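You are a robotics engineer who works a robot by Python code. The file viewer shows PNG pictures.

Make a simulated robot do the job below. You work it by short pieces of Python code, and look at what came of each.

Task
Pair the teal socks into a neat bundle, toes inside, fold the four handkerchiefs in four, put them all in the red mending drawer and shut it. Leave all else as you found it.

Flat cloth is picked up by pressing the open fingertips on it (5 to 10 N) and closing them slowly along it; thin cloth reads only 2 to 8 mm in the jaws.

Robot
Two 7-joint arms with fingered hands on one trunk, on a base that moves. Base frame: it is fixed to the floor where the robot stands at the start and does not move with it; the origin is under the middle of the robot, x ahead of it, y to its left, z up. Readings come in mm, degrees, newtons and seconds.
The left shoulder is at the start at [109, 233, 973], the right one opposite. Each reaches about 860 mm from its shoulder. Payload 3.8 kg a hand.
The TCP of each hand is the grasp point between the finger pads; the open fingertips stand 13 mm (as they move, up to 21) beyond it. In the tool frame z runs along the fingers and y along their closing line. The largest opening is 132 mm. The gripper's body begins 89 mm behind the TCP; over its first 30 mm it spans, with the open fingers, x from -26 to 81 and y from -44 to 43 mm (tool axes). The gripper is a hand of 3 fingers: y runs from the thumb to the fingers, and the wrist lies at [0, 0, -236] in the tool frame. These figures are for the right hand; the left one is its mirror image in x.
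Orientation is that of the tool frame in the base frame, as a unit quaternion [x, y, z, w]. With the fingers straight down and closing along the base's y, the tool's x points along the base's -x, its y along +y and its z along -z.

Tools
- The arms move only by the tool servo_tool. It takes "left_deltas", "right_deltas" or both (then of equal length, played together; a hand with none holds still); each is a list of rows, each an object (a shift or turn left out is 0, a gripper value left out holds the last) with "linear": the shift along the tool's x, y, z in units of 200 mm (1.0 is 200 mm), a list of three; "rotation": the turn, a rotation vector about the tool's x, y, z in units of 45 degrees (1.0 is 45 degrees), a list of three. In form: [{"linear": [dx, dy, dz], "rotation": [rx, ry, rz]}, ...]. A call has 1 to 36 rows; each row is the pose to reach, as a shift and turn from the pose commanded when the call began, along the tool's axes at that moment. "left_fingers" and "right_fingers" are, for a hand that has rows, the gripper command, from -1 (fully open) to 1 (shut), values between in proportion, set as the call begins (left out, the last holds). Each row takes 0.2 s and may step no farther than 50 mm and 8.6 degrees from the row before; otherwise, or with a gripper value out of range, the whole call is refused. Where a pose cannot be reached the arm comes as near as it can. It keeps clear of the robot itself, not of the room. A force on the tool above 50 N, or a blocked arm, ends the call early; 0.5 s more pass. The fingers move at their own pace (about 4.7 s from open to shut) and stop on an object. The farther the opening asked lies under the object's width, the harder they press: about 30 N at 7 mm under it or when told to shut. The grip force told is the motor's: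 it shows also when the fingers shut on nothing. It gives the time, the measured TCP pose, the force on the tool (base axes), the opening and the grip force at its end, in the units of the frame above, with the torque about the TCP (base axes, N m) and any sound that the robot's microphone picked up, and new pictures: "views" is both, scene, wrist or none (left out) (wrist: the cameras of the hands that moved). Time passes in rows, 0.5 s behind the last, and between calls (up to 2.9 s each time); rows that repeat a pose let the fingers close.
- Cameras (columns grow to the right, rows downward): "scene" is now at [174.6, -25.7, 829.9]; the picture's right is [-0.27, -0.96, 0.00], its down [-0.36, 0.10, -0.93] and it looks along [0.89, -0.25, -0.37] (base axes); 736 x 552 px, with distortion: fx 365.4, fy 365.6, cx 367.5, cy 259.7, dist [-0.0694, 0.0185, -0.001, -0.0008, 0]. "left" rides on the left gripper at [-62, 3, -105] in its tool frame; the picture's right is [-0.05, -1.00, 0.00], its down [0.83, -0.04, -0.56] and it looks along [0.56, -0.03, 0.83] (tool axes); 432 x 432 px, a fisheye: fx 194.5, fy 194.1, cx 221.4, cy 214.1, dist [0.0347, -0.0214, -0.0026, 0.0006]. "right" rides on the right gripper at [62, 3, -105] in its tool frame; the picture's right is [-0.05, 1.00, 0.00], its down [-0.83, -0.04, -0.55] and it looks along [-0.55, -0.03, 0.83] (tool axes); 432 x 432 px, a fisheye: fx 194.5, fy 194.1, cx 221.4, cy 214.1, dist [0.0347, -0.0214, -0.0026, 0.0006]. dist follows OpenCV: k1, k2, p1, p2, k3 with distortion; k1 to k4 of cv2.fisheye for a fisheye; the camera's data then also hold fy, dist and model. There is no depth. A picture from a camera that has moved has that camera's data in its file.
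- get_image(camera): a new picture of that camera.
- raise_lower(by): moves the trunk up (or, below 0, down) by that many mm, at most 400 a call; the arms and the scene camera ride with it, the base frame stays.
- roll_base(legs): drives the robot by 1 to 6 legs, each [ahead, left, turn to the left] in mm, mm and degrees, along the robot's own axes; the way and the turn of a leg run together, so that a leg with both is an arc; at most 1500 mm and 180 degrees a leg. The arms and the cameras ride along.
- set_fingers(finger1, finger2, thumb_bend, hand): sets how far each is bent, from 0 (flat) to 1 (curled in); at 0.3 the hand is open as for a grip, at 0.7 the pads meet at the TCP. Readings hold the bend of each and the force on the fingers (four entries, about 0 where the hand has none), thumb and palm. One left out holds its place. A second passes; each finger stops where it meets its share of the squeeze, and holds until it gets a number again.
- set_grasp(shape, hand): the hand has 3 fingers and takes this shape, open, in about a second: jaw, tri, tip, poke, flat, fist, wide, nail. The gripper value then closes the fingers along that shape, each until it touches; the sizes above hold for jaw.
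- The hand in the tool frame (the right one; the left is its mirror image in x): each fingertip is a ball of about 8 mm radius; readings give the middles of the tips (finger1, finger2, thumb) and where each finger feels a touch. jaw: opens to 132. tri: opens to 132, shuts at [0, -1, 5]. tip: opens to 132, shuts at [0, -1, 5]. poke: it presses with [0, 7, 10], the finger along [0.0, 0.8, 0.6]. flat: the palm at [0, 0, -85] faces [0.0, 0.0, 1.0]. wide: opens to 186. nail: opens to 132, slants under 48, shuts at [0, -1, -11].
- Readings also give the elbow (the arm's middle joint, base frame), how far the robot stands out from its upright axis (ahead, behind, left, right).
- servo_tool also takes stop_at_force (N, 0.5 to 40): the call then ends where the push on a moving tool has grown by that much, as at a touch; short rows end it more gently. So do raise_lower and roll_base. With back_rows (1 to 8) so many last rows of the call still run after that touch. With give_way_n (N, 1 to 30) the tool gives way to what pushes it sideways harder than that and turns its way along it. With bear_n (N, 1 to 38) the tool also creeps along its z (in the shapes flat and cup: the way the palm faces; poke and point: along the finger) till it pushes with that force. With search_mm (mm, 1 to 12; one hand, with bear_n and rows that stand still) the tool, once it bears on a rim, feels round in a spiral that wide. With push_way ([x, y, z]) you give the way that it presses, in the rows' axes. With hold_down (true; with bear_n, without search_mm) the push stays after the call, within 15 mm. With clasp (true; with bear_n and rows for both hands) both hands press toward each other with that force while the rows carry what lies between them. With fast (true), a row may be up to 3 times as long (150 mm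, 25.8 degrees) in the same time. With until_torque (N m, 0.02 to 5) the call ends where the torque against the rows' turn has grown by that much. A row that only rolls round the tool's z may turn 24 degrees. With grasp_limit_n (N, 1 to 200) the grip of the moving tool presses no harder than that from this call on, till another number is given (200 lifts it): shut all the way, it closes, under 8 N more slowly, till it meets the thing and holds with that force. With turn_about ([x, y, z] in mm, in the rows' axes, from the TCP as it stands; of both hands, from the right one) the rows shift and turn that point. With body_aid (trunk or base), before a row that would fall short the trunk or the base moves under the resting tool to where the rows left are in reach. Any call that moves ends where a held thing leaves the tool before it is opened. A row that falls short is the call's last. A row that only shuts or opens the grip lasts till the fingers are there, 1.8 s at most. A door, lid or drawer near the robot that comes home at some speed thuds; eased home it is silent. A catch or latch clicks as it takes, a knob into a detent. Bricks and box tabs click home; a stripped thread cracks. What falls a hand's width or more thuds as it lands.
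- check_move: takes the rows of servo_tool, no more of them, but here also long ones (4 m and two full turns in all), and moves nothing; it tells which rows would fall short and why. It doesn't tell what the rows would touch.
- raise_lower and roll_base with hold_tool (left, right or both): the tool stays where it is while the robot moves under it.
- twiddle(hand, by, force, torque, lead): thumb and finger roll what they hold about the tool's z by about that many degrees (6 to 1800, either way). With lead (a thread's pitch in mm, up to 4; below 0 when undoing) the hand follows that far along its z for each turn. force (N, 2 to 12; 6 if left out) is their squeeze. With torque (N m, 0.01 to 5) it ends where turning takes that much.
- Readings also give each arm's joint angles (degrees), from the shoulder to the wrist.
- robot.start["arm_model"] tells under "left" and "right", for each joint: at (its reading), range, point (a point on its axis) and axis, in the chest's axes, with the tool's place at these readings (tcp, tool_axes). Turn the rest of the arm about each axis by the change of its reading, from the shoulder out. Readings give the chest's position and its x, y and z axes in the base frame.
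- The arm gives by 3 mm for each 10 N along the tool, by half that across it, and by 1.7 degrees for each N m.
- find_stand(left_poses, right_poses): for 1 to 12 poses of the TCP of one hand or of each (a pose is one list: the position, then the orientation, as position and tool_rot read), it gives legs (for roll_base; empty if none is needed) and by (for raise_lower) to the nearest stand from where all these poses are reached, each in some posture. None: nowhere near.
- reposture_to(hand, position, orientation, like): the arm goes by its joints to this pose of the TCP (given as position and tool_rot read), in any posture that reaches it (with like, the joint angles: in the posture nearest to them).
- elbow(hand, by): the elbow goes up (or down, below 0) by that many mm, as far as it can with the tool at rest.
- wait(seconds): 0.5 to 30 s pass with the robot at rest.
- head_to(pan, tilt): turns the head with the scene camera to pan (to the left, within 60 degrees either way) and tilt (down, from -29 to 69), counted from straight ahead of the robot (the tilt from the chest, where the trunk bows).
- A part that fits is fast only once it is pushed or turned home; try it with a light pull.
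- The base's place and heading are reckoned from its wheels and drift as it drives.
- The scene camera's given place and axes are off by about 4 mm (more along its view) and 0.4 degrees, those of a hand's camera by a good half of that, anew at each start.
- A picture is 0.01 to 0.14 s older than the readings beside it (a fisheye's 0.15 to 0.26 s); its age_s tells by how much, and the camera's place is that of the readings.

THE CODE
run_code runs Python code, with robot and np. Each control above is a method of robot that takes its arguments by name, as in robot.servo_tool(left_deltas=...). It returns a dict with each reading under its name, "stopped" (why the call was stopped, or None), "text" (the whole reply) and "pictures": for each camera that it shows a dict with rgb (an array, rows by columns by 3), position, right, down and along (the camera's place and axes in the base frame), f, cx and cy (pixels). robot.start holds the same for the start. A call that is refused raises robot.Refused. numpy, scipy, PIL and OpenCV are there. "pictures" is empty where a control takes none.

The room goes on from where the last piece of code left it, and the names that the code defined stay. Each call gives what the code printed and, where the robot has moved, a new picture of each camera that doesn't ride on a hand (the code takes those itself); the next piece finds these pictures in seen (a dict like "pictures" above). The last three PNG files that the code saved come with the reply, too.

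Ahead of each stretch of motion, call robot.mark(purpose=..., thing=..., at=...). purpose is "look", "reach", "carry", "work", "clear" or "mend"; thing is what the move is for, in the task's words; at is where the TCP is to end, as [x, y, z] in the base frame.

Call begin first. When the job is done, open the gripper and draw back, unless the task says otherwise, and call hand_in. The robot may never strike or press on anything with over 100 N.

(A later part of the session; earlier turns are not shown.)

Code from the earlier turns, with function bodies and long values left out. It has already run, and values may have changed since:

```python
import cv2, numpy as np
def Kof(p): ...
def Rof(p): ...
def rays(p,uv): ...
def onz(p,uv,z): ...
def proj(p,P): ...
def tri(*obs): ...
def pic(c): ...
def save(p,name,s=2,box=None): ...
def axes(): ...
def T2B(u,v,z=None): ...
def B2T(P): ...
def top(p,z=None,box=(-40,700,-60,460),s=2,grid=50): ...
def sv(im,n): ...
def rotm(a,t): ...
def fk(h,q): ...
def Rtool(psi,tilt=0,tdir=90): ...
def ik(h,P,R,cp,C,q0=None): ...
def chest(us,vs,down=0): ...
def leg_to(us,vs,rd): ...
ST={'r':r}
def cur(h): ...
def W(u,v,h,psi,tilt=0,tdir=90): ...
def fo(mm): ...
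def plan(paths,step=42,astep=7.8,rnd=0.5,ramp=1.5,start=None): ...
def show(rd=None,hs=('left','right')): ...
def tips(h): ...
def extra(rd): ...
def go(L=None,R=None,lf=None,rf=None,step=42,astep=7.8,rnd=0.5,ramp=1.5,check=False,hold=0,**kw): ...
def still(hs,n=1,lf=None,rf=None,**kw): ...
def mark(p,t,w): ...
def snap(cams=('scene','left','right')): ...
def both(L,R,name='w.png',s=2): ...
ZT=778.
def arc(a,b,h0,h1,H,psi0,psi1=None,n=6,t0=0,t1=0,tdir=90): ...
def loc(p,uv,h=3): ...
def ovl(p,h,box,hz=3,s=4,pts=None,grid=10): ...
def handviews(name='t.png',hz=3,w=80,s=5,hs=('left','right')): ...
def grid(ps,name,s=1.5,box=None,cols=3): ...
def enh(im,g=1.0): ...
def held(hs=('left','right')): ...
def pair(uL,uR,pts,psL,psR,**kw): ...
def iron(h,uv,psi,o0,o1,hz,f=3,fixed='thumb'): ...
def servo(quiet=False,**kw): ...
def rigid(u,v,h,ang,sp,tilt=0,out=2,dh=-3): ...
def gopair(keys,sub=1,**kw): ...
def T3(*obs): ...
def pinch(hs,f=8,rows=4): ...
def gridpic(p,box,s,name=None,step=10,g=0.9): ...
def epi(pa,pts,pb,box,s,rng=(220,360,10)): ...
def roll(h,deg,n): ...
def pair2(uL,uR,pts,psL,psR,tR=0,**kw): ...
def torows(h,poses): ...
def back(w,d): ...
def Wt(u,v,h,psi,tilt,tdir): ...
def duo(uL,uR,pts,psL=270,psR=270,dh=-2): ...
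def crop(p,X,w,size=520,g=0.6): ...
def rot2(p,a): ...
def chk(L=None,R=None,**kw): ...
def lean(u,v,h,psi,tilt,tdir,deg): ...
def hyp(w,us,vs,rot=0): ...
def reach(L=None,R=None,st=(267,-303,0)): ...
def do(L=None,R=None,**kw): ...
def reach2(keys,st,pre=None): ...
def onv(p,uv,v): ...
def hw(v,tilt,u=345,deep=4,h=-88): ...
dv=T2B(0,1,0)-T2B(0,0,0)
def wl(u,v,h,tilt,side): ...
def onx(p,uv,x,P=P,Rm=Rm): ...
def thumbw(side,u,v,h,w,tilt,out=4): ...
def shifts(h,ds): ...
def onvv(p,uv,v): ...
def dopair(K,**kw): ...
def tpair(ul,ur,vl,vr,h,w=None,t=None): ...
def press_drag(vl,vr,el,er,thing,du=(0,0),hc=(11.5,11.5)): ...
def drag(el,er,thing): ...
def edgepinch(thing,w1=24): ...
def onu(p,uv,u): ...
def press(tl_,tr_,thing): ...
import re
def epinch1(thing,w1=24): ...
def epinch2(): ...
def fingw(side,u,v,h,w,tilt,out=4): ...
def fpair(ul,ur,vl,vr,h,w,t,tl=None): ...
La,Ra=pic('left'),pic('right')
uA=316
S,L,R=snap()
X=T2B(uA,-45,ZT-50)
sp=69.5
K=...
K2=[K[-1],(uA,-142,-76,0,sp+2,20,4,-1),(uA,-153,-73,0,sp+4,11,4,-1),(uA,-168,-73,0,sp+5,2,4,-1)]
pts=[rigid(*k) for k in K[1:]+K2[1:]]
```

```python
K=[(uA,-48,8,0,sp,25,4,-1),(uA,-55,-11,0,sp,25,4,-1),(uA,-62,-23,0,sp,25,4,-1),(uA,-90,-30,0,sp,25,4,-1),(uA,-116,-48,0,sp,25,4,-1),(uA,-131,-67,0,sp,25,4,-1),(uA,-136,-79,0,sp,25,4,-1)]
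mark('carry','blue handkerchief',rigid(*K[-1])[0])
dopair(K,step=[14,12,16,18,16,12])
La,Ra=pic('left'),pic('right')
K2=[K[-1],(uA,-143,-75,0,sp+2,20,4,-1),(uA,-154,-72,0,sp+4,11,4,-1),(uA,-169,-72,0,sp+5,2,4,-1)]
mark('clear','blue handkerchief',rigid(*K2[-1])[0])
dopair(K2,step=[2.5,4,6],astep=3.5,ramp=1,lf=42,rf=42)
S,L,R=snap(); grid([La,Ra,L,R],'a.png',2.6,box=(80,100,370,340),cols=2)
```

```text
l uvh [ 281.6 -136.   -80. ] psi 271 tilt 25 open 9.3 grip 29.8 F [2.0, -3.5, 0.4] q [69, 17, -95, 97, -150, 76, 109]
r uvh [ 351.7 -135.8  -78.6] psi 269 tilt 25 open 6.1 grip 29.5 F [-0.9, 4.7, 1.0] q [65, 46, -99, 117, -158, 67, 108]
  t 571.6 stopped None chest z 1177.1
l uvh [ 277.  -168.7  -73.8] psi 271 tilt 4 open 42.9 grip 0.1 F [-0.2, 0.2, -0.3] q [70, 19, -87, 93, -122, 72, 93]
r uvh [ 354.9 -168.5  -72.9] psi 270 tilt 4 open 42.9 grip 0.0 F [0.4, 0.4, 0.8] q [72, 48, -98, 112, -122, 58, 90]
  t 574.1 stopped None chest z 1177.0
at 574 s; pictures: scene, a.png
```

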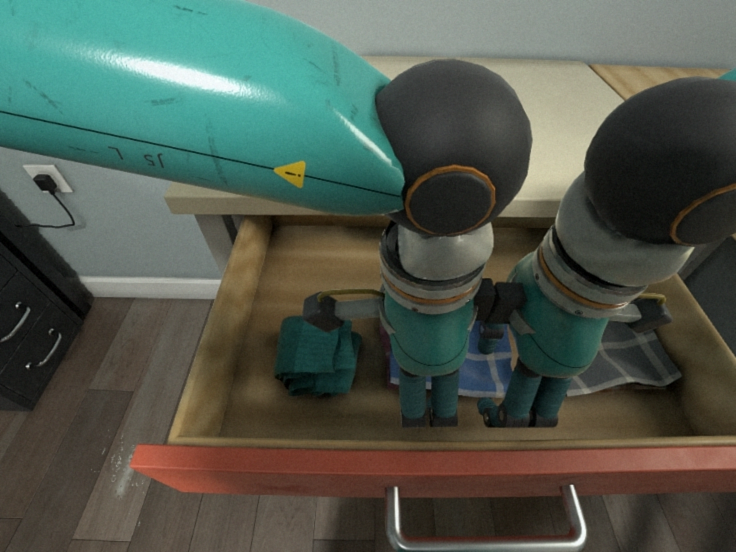

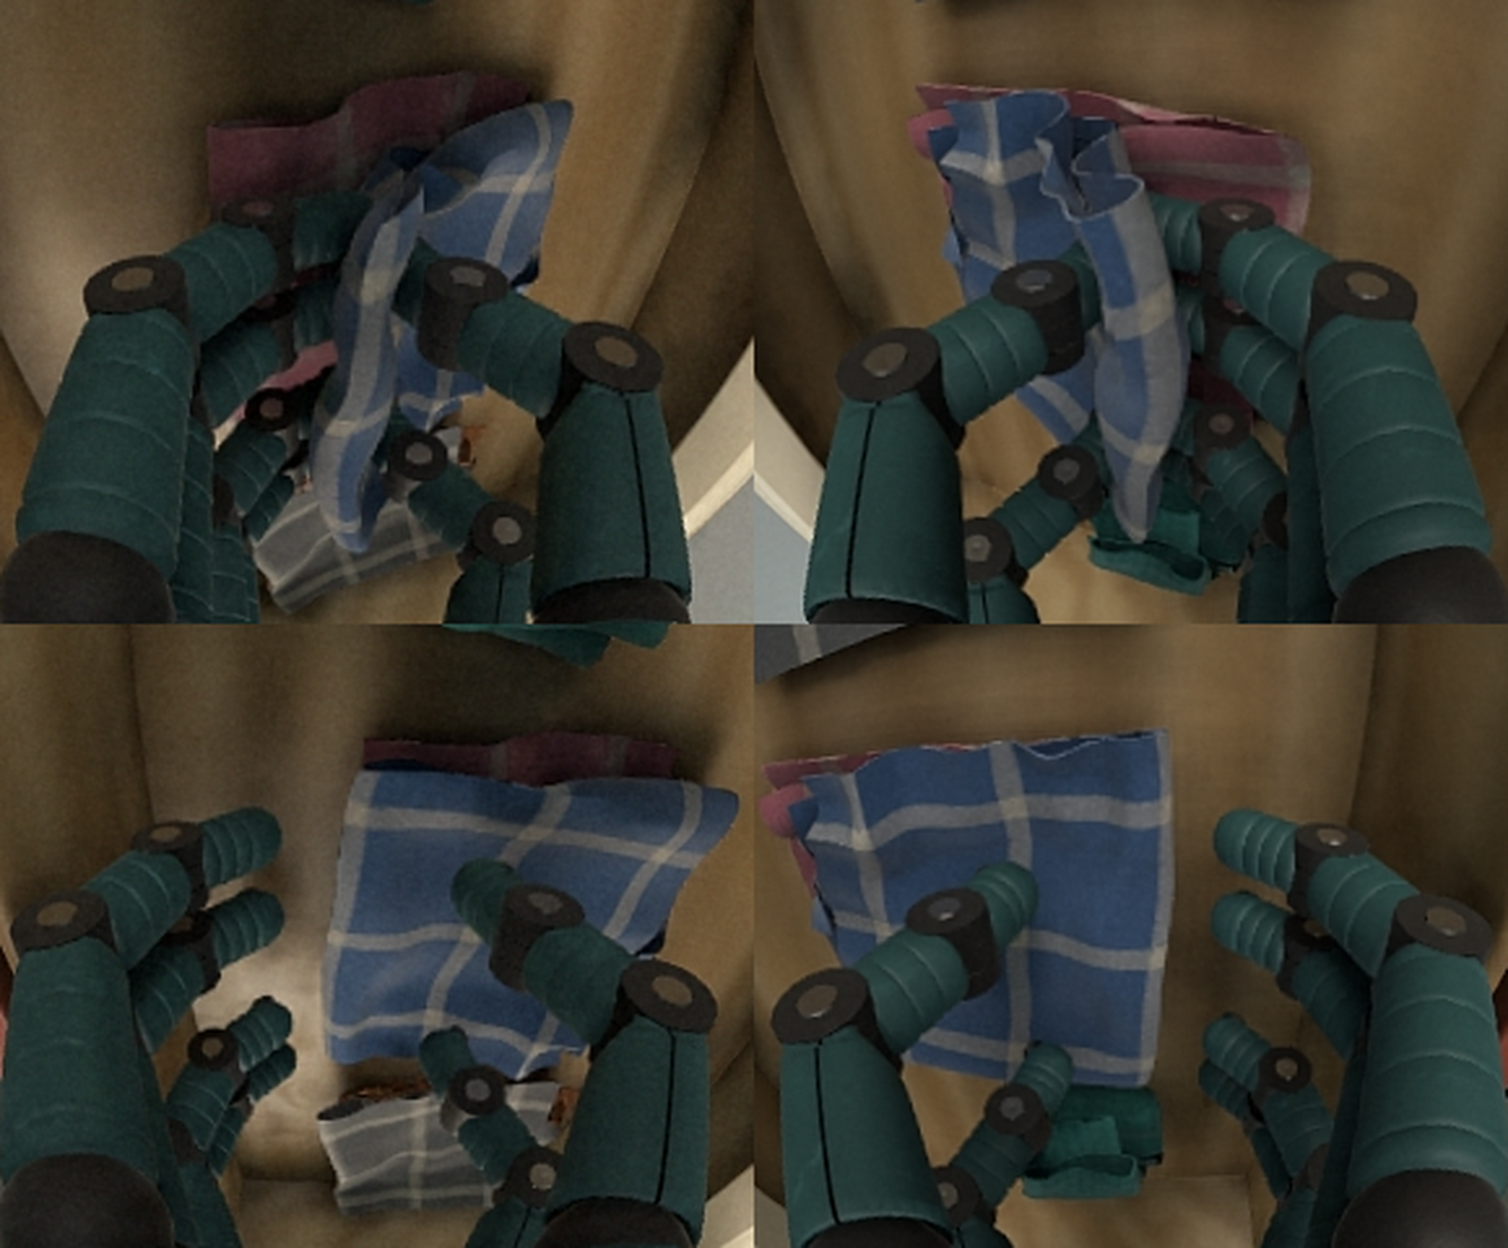

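```python
for uu,tt in ((366,15),(372,15),(372,20),(366,10)):
    Rp=[W(357,-166,-35,270,2),W(364,-200,5,270,-2),W(uu+2,-280,8,270,-10),W(uu+2,-314,-12,270,-12),W(uu,-316,-42,270,0),W(uu,-315,-70,270,tt-5),W(uu,-313,-92,270,tt)]
    Lp=[W(275,-166,-35,270,3),W(245,-160,15,268,6),W(170,-160,70,262,10),W(110,-165,100,256,12),W(70,-170,115,252,14),W(50,-172,122,250,15),W(40,-174,125,250,15)]
    print(uu,tt,chk(L=Lp,R=Rp,step=[24,32,36,30,24,22,16],rnd=0.35))
    push=[W(uu,-290,-92,270,tt+2),W(uu-8,-220,-92,270,tt+8),W(uu-15,-150,-92,270,28),W(uu-20,-80,-92,270,30),W(uu-20,-35,-92,270,30)]
    print('   ',robot.check_move(right_deltas=torows('right',Rp+push))['text'].split('\n')[0][:160])
```

```text
366 15 every row is in reach
    every row is in reach
372 15 every row is in reach
    every row is in reach
372 20 every row is in reach
    every row is in reach
366 10 every row is in reach
    every row is in reach
at 574 s; pictures: scene
```

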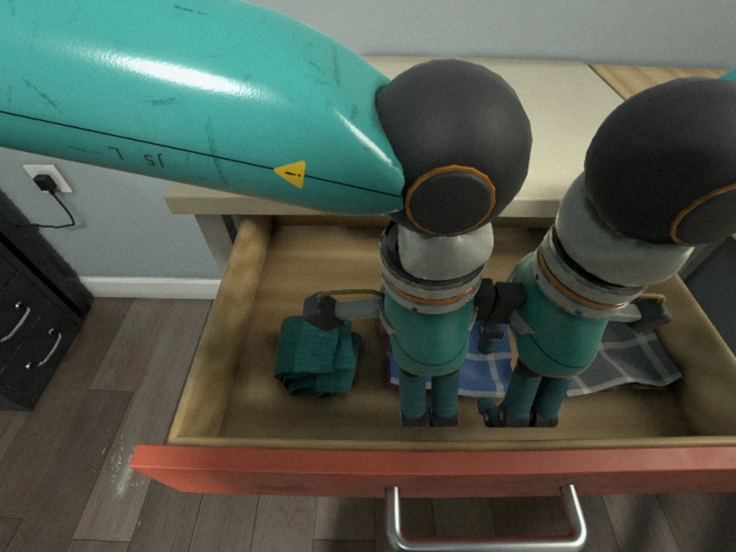

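```python
uu,tt=366,14
Rp=[W(357,-166,-35,270,2),W(364,-200,5,270,-2),W(uu+2,-280,8,270,-10),W(uu+2,-318,-12,270,-12),W(uu,-321,-42,270,0),W(uu,-321,-70,270,tt-5),W(uu,-320,-92,270,tt)]
Lp=[W(275,-166,-35,270,3),W(245,-160,15,268,6),W(170,-160,70,262,10),W(110,-165,100,256,12),W(70,-170,115,252,14),W(50,-172,122,250,15),W(40,-174,125,250,15)]
mark('reach','red mending drawer',Rp[-1])
do(L=Lp,R=Rp,step=[24,32,36,30,24,22,16],rnd=0.35,rf=0,lf=80)
S,L,R=snap(); both(L,R,'a.png'); save(S,'s.png',3.6,(250,240,736,440))
sv(ovl(S,None,(100,580,-220,10),-102,4),'t.png')
```

```text
l uvh [  40.3 -172.6  124.4] psi 249 tilt 15 open 78.9 grip 0.1 F [0.2, 0.2, -0.1] q [81, 72, -81, 143, -116, 78, 73]
r uvh [ 365.1 -323.4  -89. ] psi 270 tilt 14 open 0.0 grip 3.3 F [-5.2, -1.5, 7.6] q [59, 40, -112, 134, -163, 84, 123]
  t 577.5 stopped None chest z 1176.9
at 577 s; pictures: scene, a.png, s.png, t.png
```

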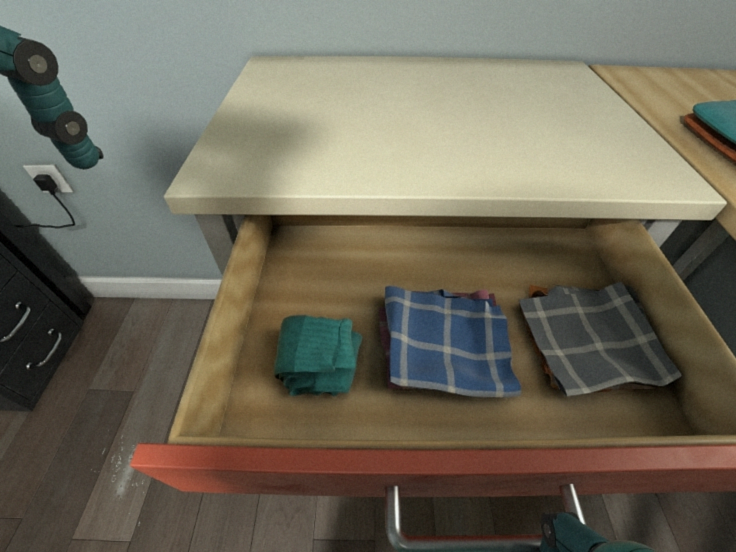

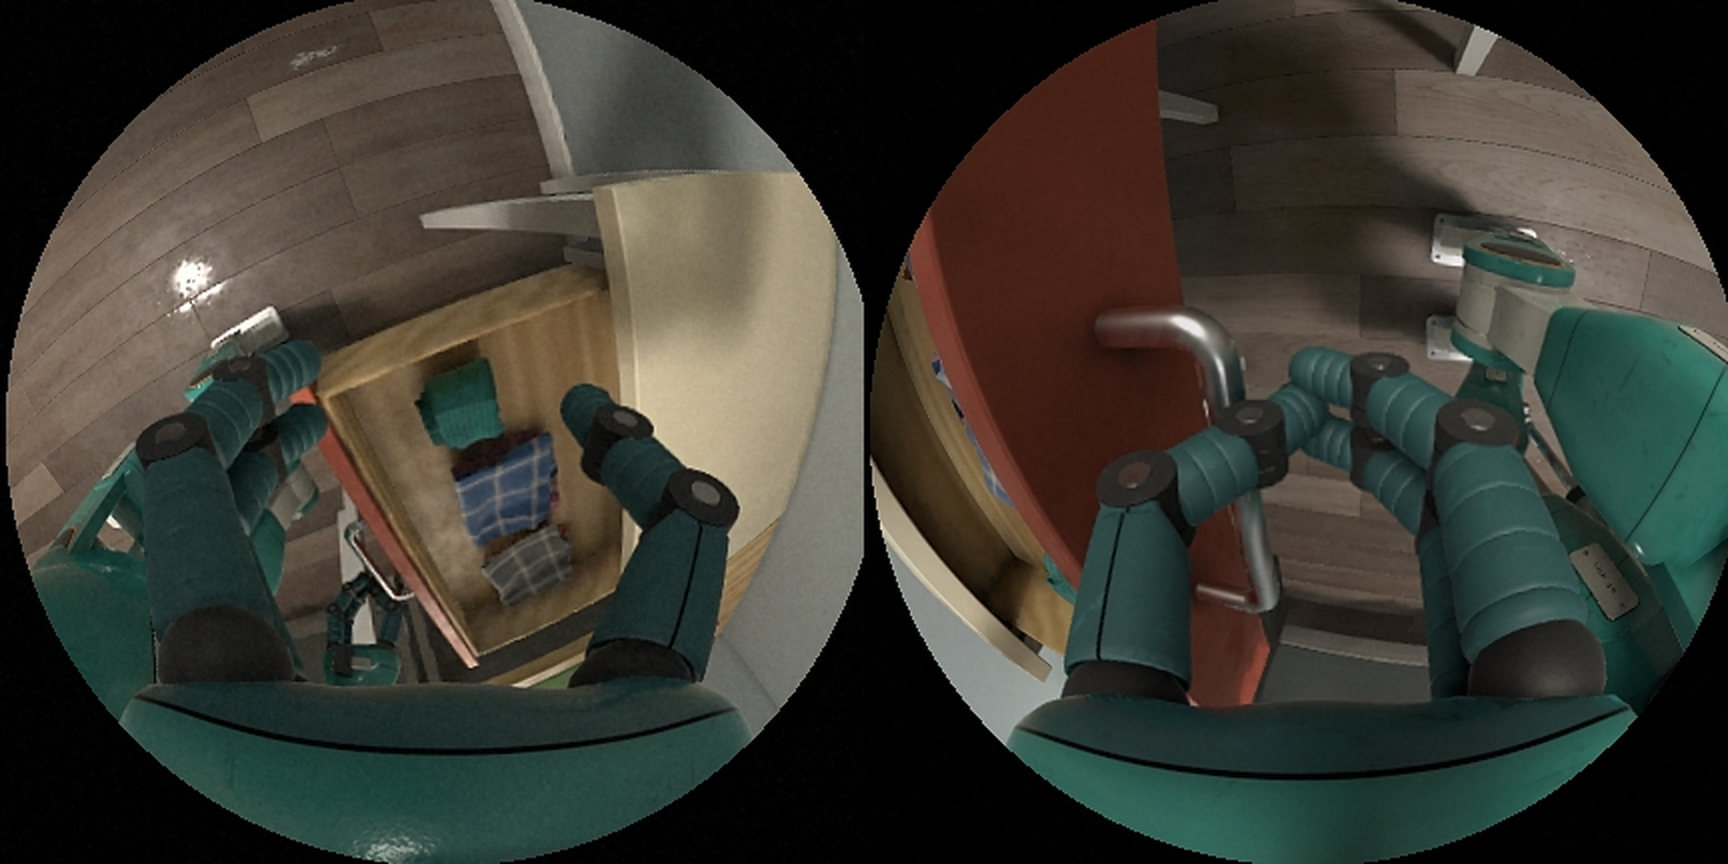

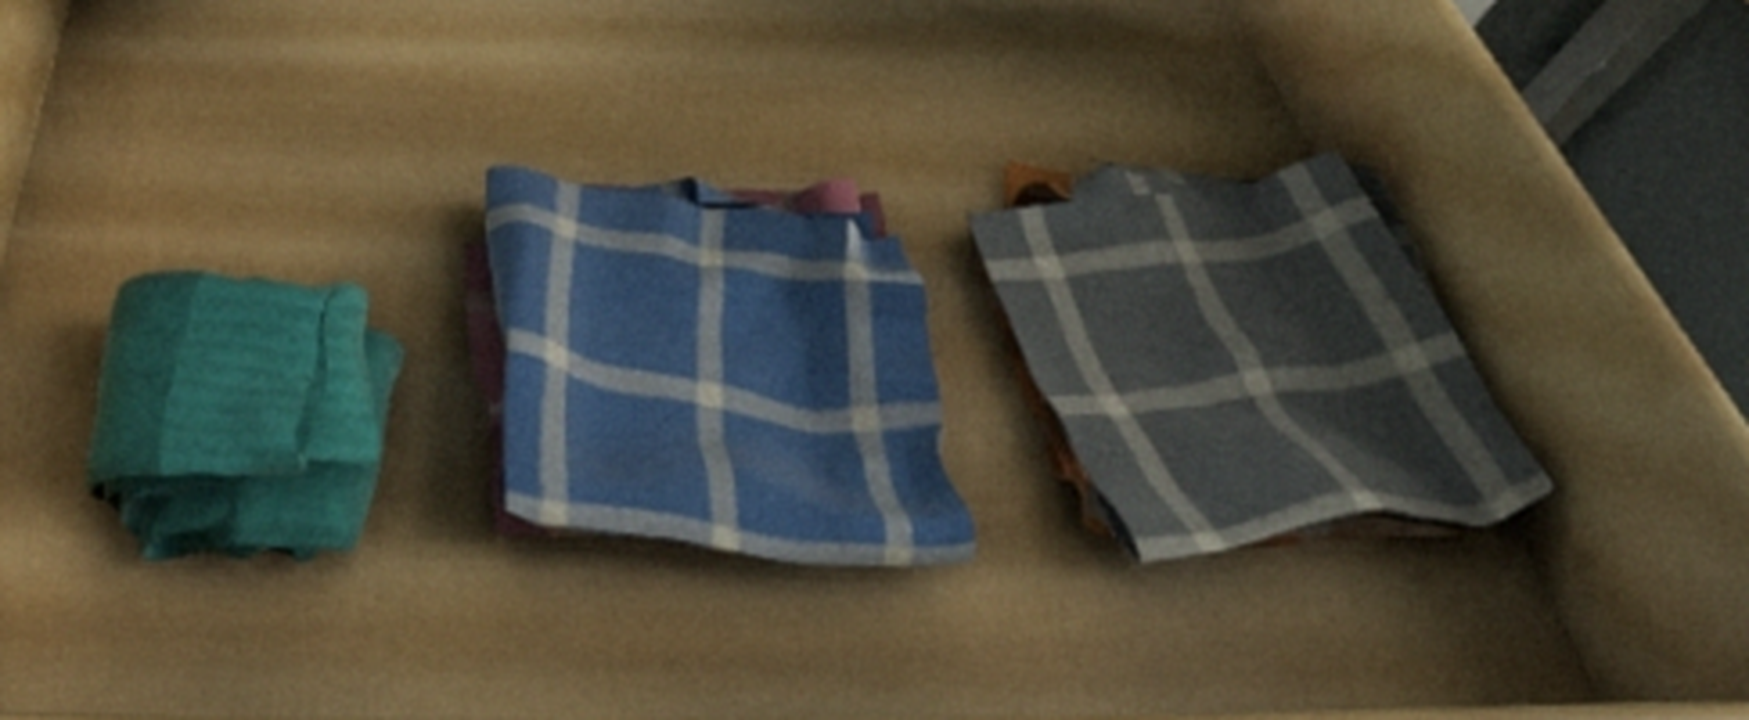

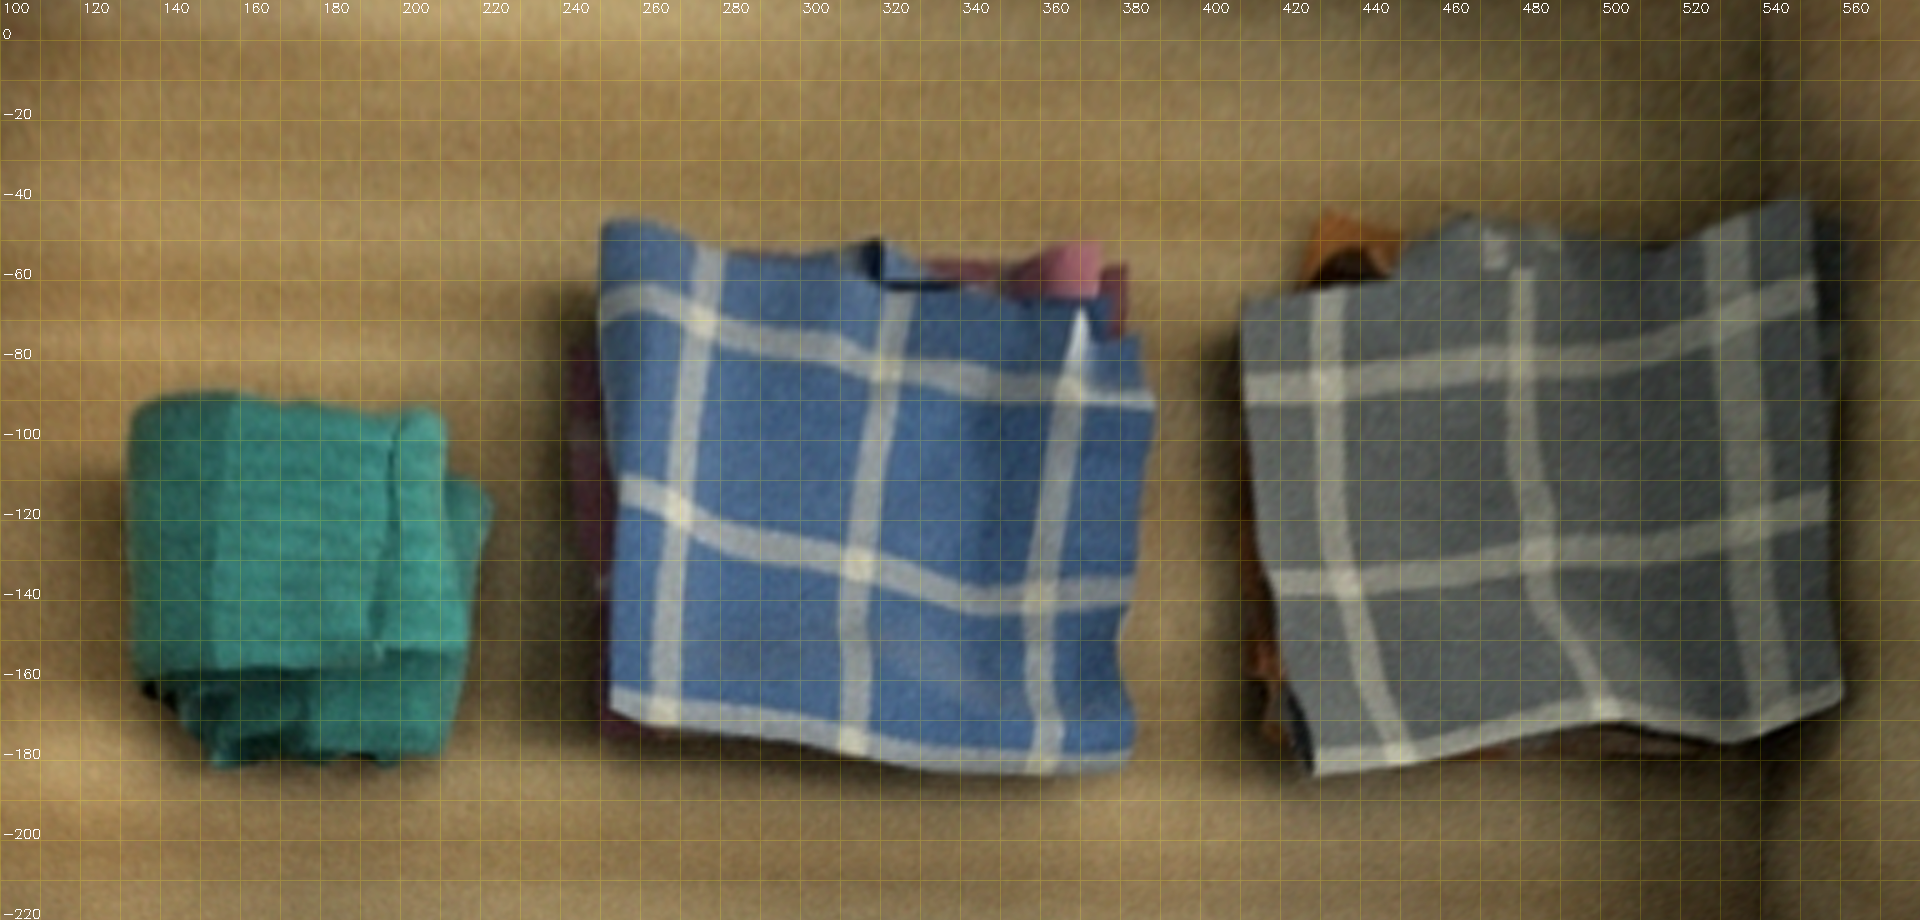

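```python
Rp=[W(365,-312,-87,270,18),W(360,-275,-87,270,24),W(352,-200,-87,270,29),W(346,-100,-87,270,30)]
mark('work','red mending drawer',W(346,-55,-87,270,30))
do(R=Rp,step=[7,13,16,16],astep=3,ramp=2,give_way_n=10)
S,L,R=snap(); both(L,R,'a.png')
```

```text
r uvh [ 347.7 -103.7  -90.7] psi 270 tilt 30 open 5.8 grip 29.8 F [-8.4, -6.0, 3.2] q [82, 34, -120, 109, -157, 63, 128]
  t 581.6 stopped None chest z 1176.8
at 582 s; pictures: scene, a.png
```

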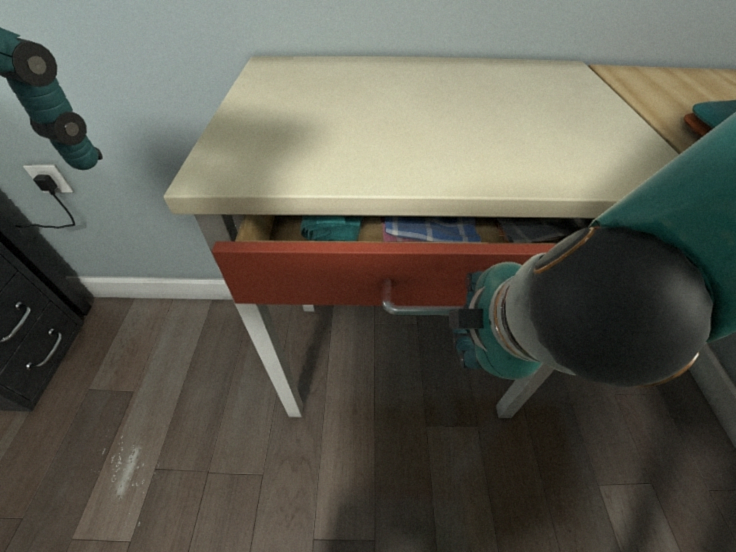

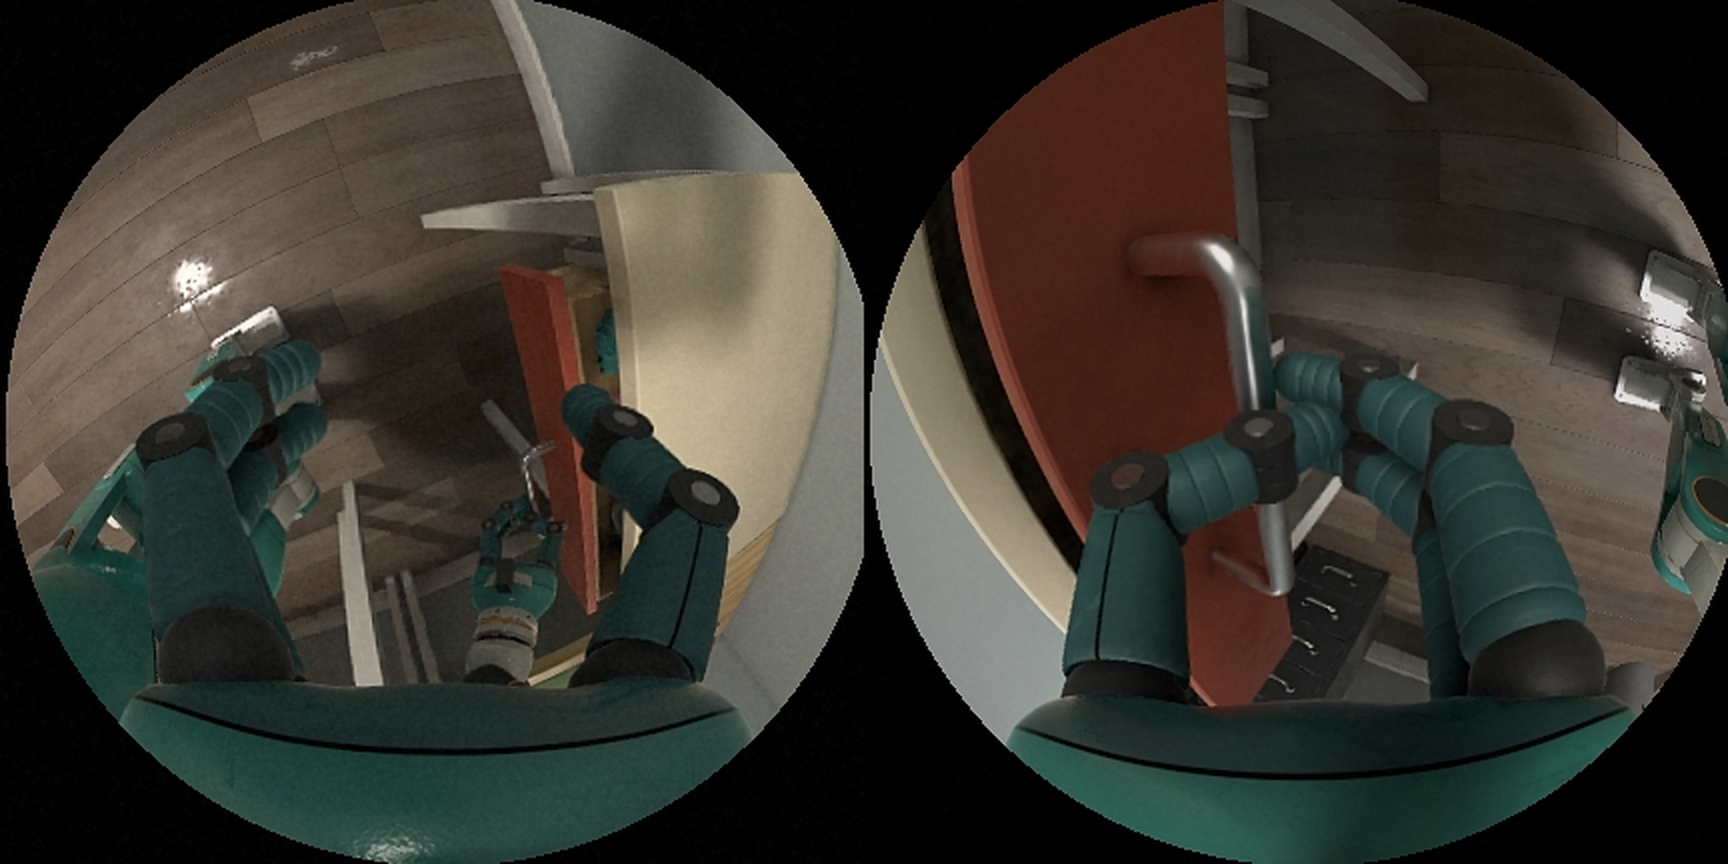

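```python
print(onv(S,(236,303),-45),onv(S,(236,303),-55))
P,Rm=cur('right')
w=(P+dv*72,Rm)
mark('work','red mending drawer',(P+dv*55,Rm))
rd=do(R=[w],step=5,ramp=1,stop_at_force=12)
print([l for l in rd['text'].split('\n') if not re.match(r'^(left_|right_|robot|chest|head|trunk|stands|left joints|right joints)',l)])
S,L,R=snap(); both(L,R,'a.png'); save(S,'s.png',4,(150,180,450,300))
```

```text
[  56.4  -45.  -140.7] [  62.7  -55.  -126.5]
r uvh [347.  -67.  -87.4] psi 270 tilt 30 open 0.0 grip 29.7 F [0.4, 0.5, 0.9] q [84, 35, -119, 104, -154, 58, 124]
  t 584.0 stopped stopped in row 10 (right hand): the force on the tool changed by as much as was asked; the commanded pose now lies on the row's line, as far along as the tool got chest z 1176.9
['clock: 584.0', "stopped in row 10 (right hand): the force on the tool changed by as much as was asked; the commanded pose now lies on the row's line, as far along as the tool got"]
at 584 s; pictures: scene, a.png, s.png
```

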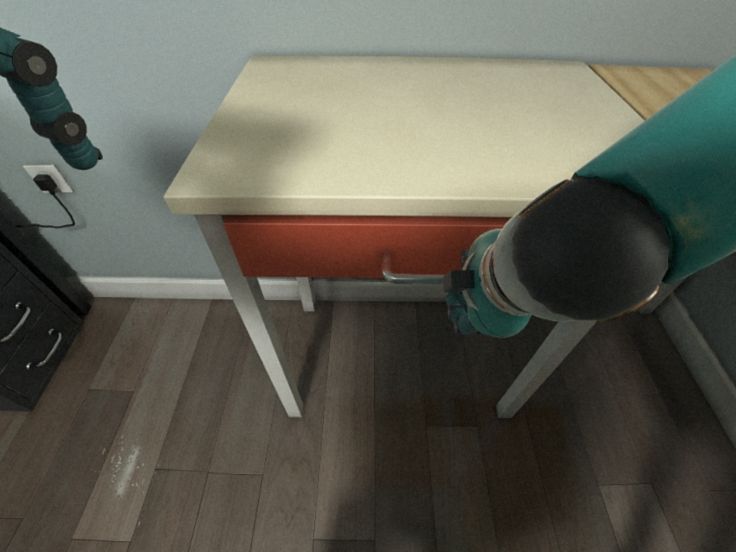

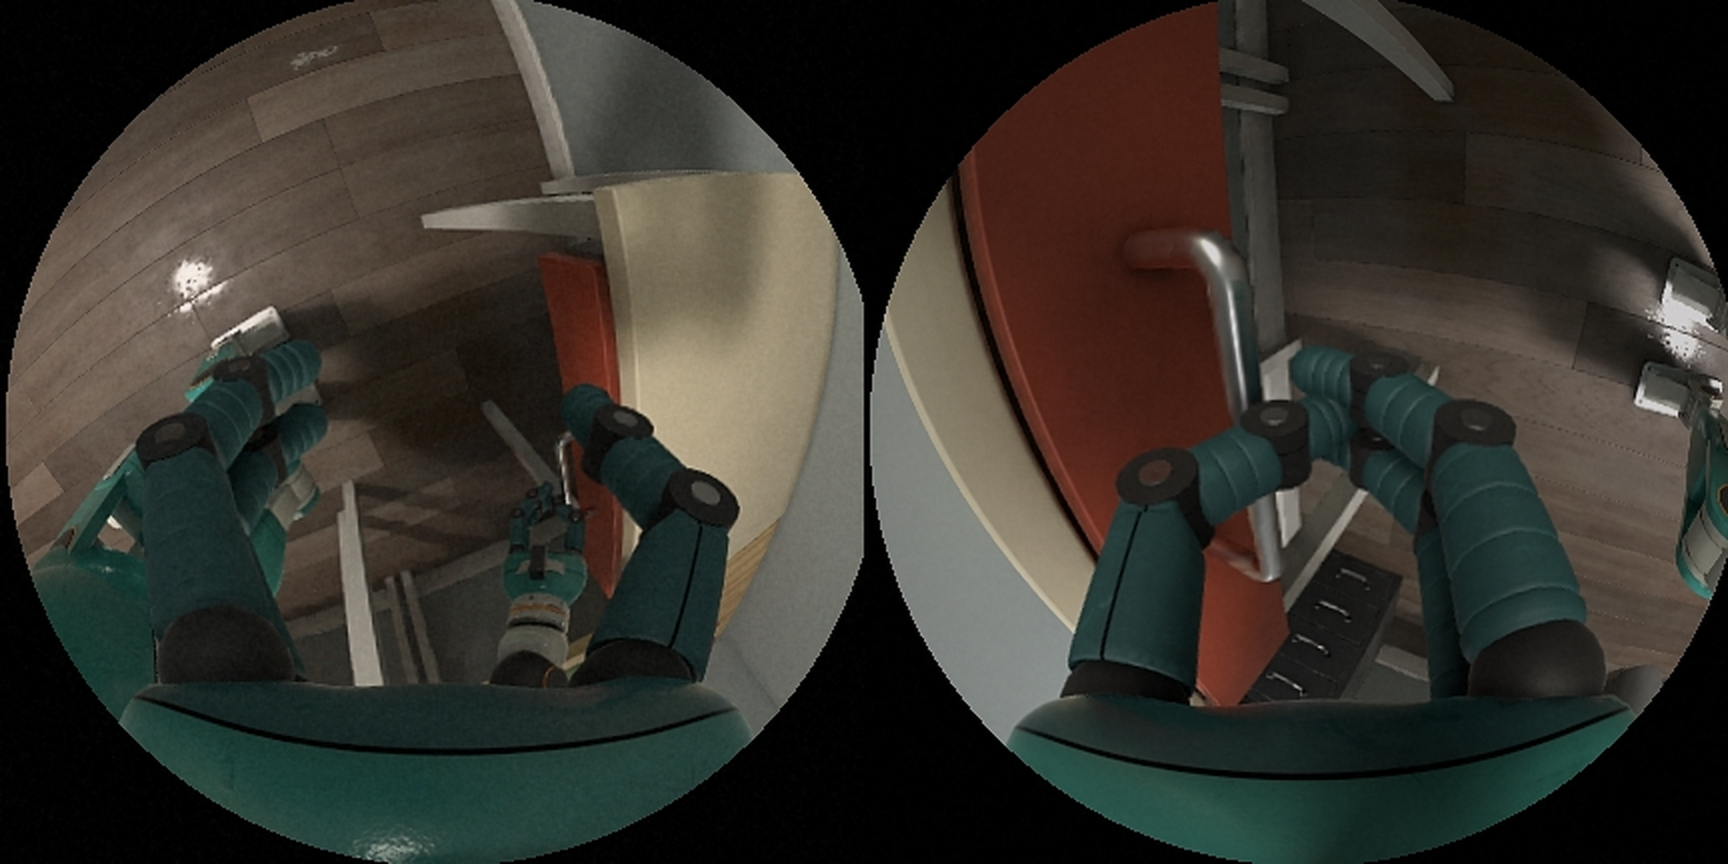

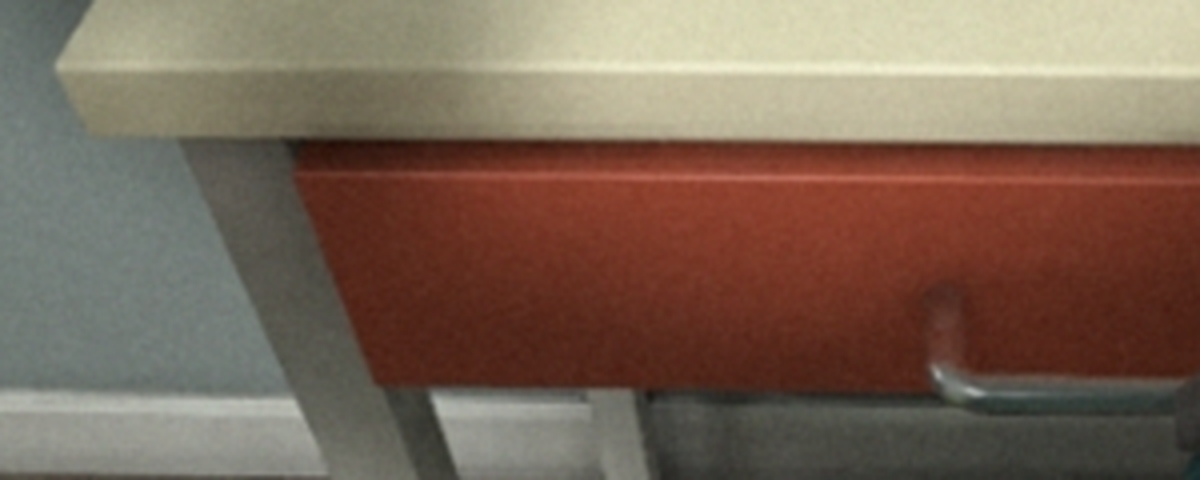

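```python
print(loc(S,(244,276.5),-128),loc(S,(246,268.5),-128),loc(S,(420,280),-86),loc(S,(420,269.5),-86))
P,Rm=cur('right')
mark('work','red mending drawer',(P+dv*24,Rm))
rd=do(R=[(P+dv*36,Rm)],step=3.5,ramp=1,stop_at_force=24)
print([l for l in rd['text'].split('\n') if not re.match(r'^(left_|right_|robot|chest|head|trunk|stands|left joints|right joints)',l)])
S,L,R=snap(); both(L,R,'a.png'); save(S,'s.png',4,(150,180,450,300))
```

```text
[[62.1 -9.8]] [[61.6  4.4]] [[291.2 -48.3]] [[292.7 -31.9]]
r uvh [346.5 -49.4 -82.6] psi 270 tilt 30 open 0.0 grip 29.9 F [-5.6, -2.1, 4.0] q [85, 35, -119, 102, -152, 55, 122]
  t 587.2 stopped stopped in row 11 (right hand): the force on the tool changed by as much as was asked; the commanded pose now lies on the row's line, as far along as the tool got chest z 1177.0
['clock: 587.2', 'heard: thud', "stopped in row 11 (right hand): the force on the tool changed by as much as was asked; the commanded pose now lies on the row's line, as far along as the tool got"]
at 587 s; pictures: scene, a.png, s.png
```

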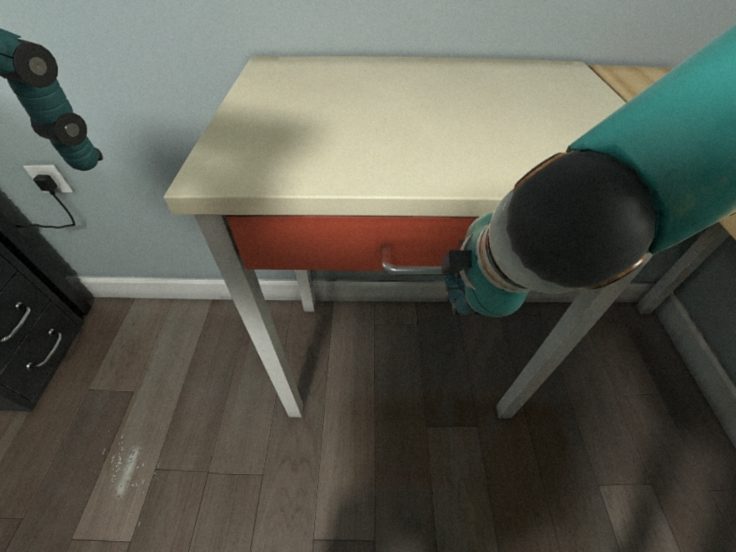

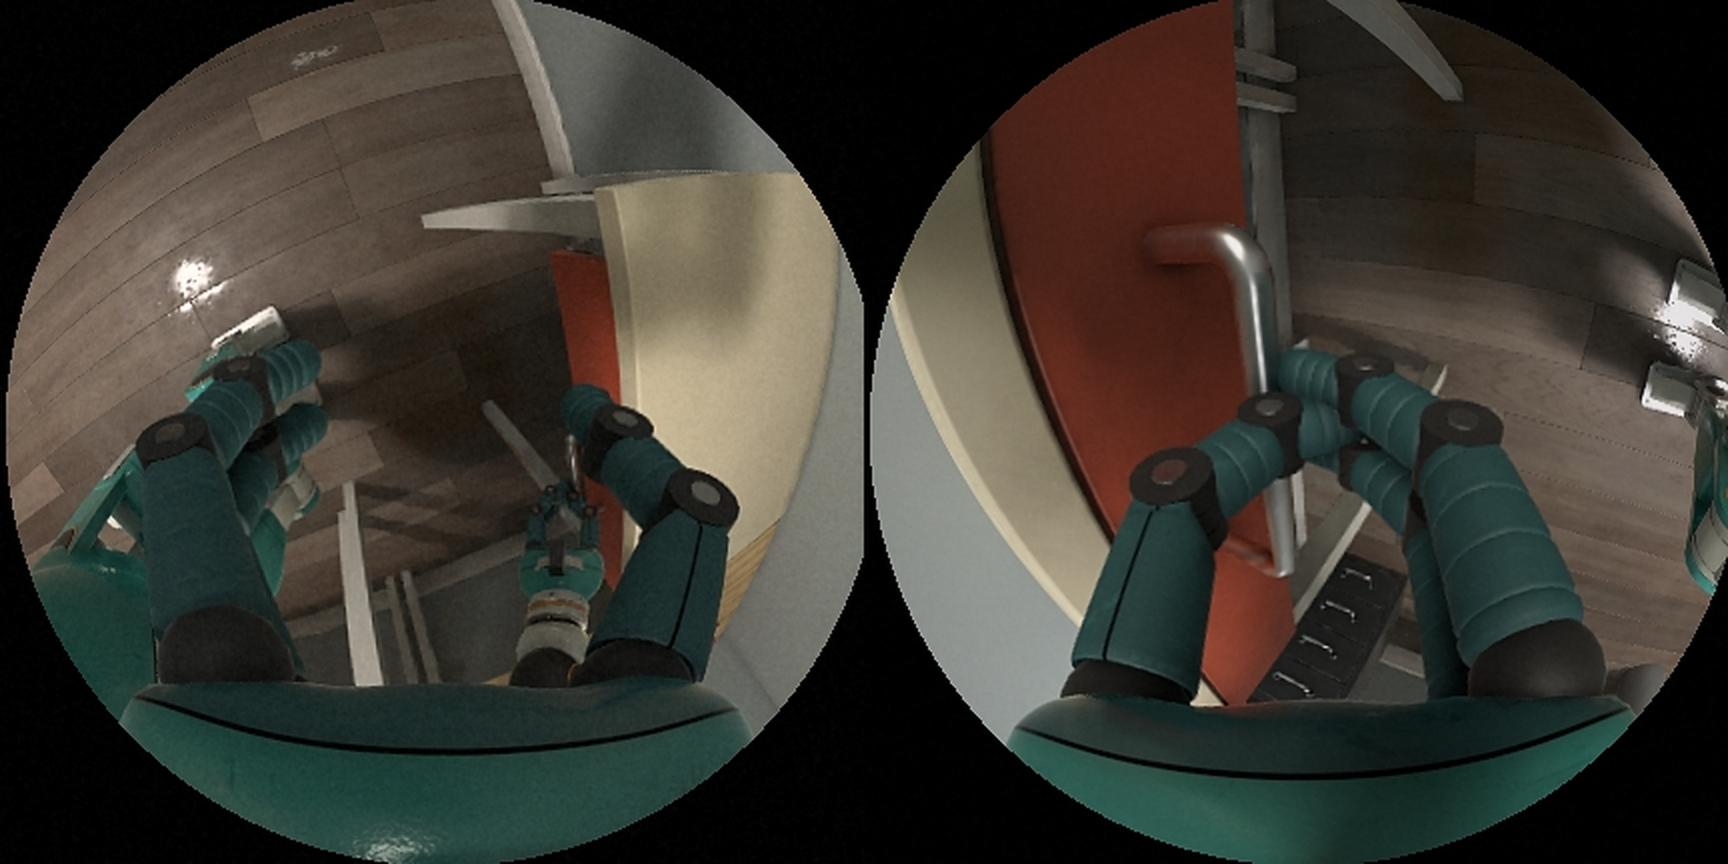

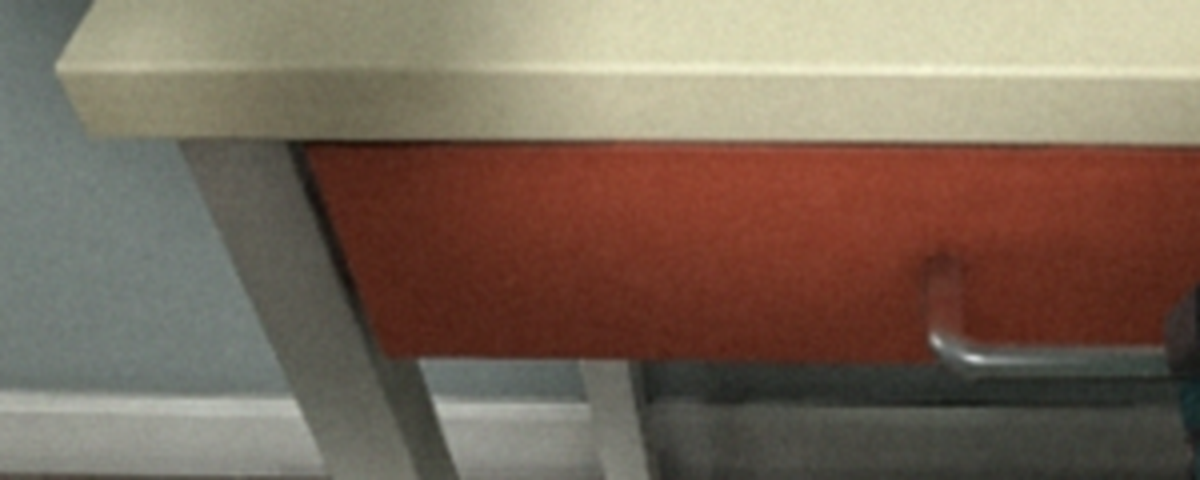

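```python
mark('clear','red mending drawer',W(420,-170,110,280,15))
do(R=[W(350,-92,-52,270,28)],step=22,ramp=1)
do(R=[W(385,-140,30,274,22),W(425,-165,110,282,15)],L=[W(40,-174,125,250,15)]*2,lf=132,rf=132,step=[30,30],hold=2)
S,L,R=snap(); both(L,R,'a.png'); save(S,'s.png',2)
```

```text
r uvh [350.5 -89.5 -53. ] psi 270 tilt 28 open 0.0 grip 3.3 F [0.5, 0.5, 0.7] q [88, 38, -119, 113, -150, 60, 124]
  t 588.5 stopped None chest z 1177.1
l uvh [  39.9 -173.2  124.2] psi 249 tilt 15 open 131.7 grip 0.1 F [0.3, 0.3, 0.0] q [81, 72, -81, 143, -116, 78, 73]
r uvh [ 424.1 -164.8  109.5] psi 282 tilt 15 open 131.9 grip 0.1 F [0.3, 0.6, 0.5] q [118, 64, -127, 140, -120, 52, 96]
  t 591.1 stopped None chest z 1177.1
at 591 s; pictures: scene, a.png, s.png
```

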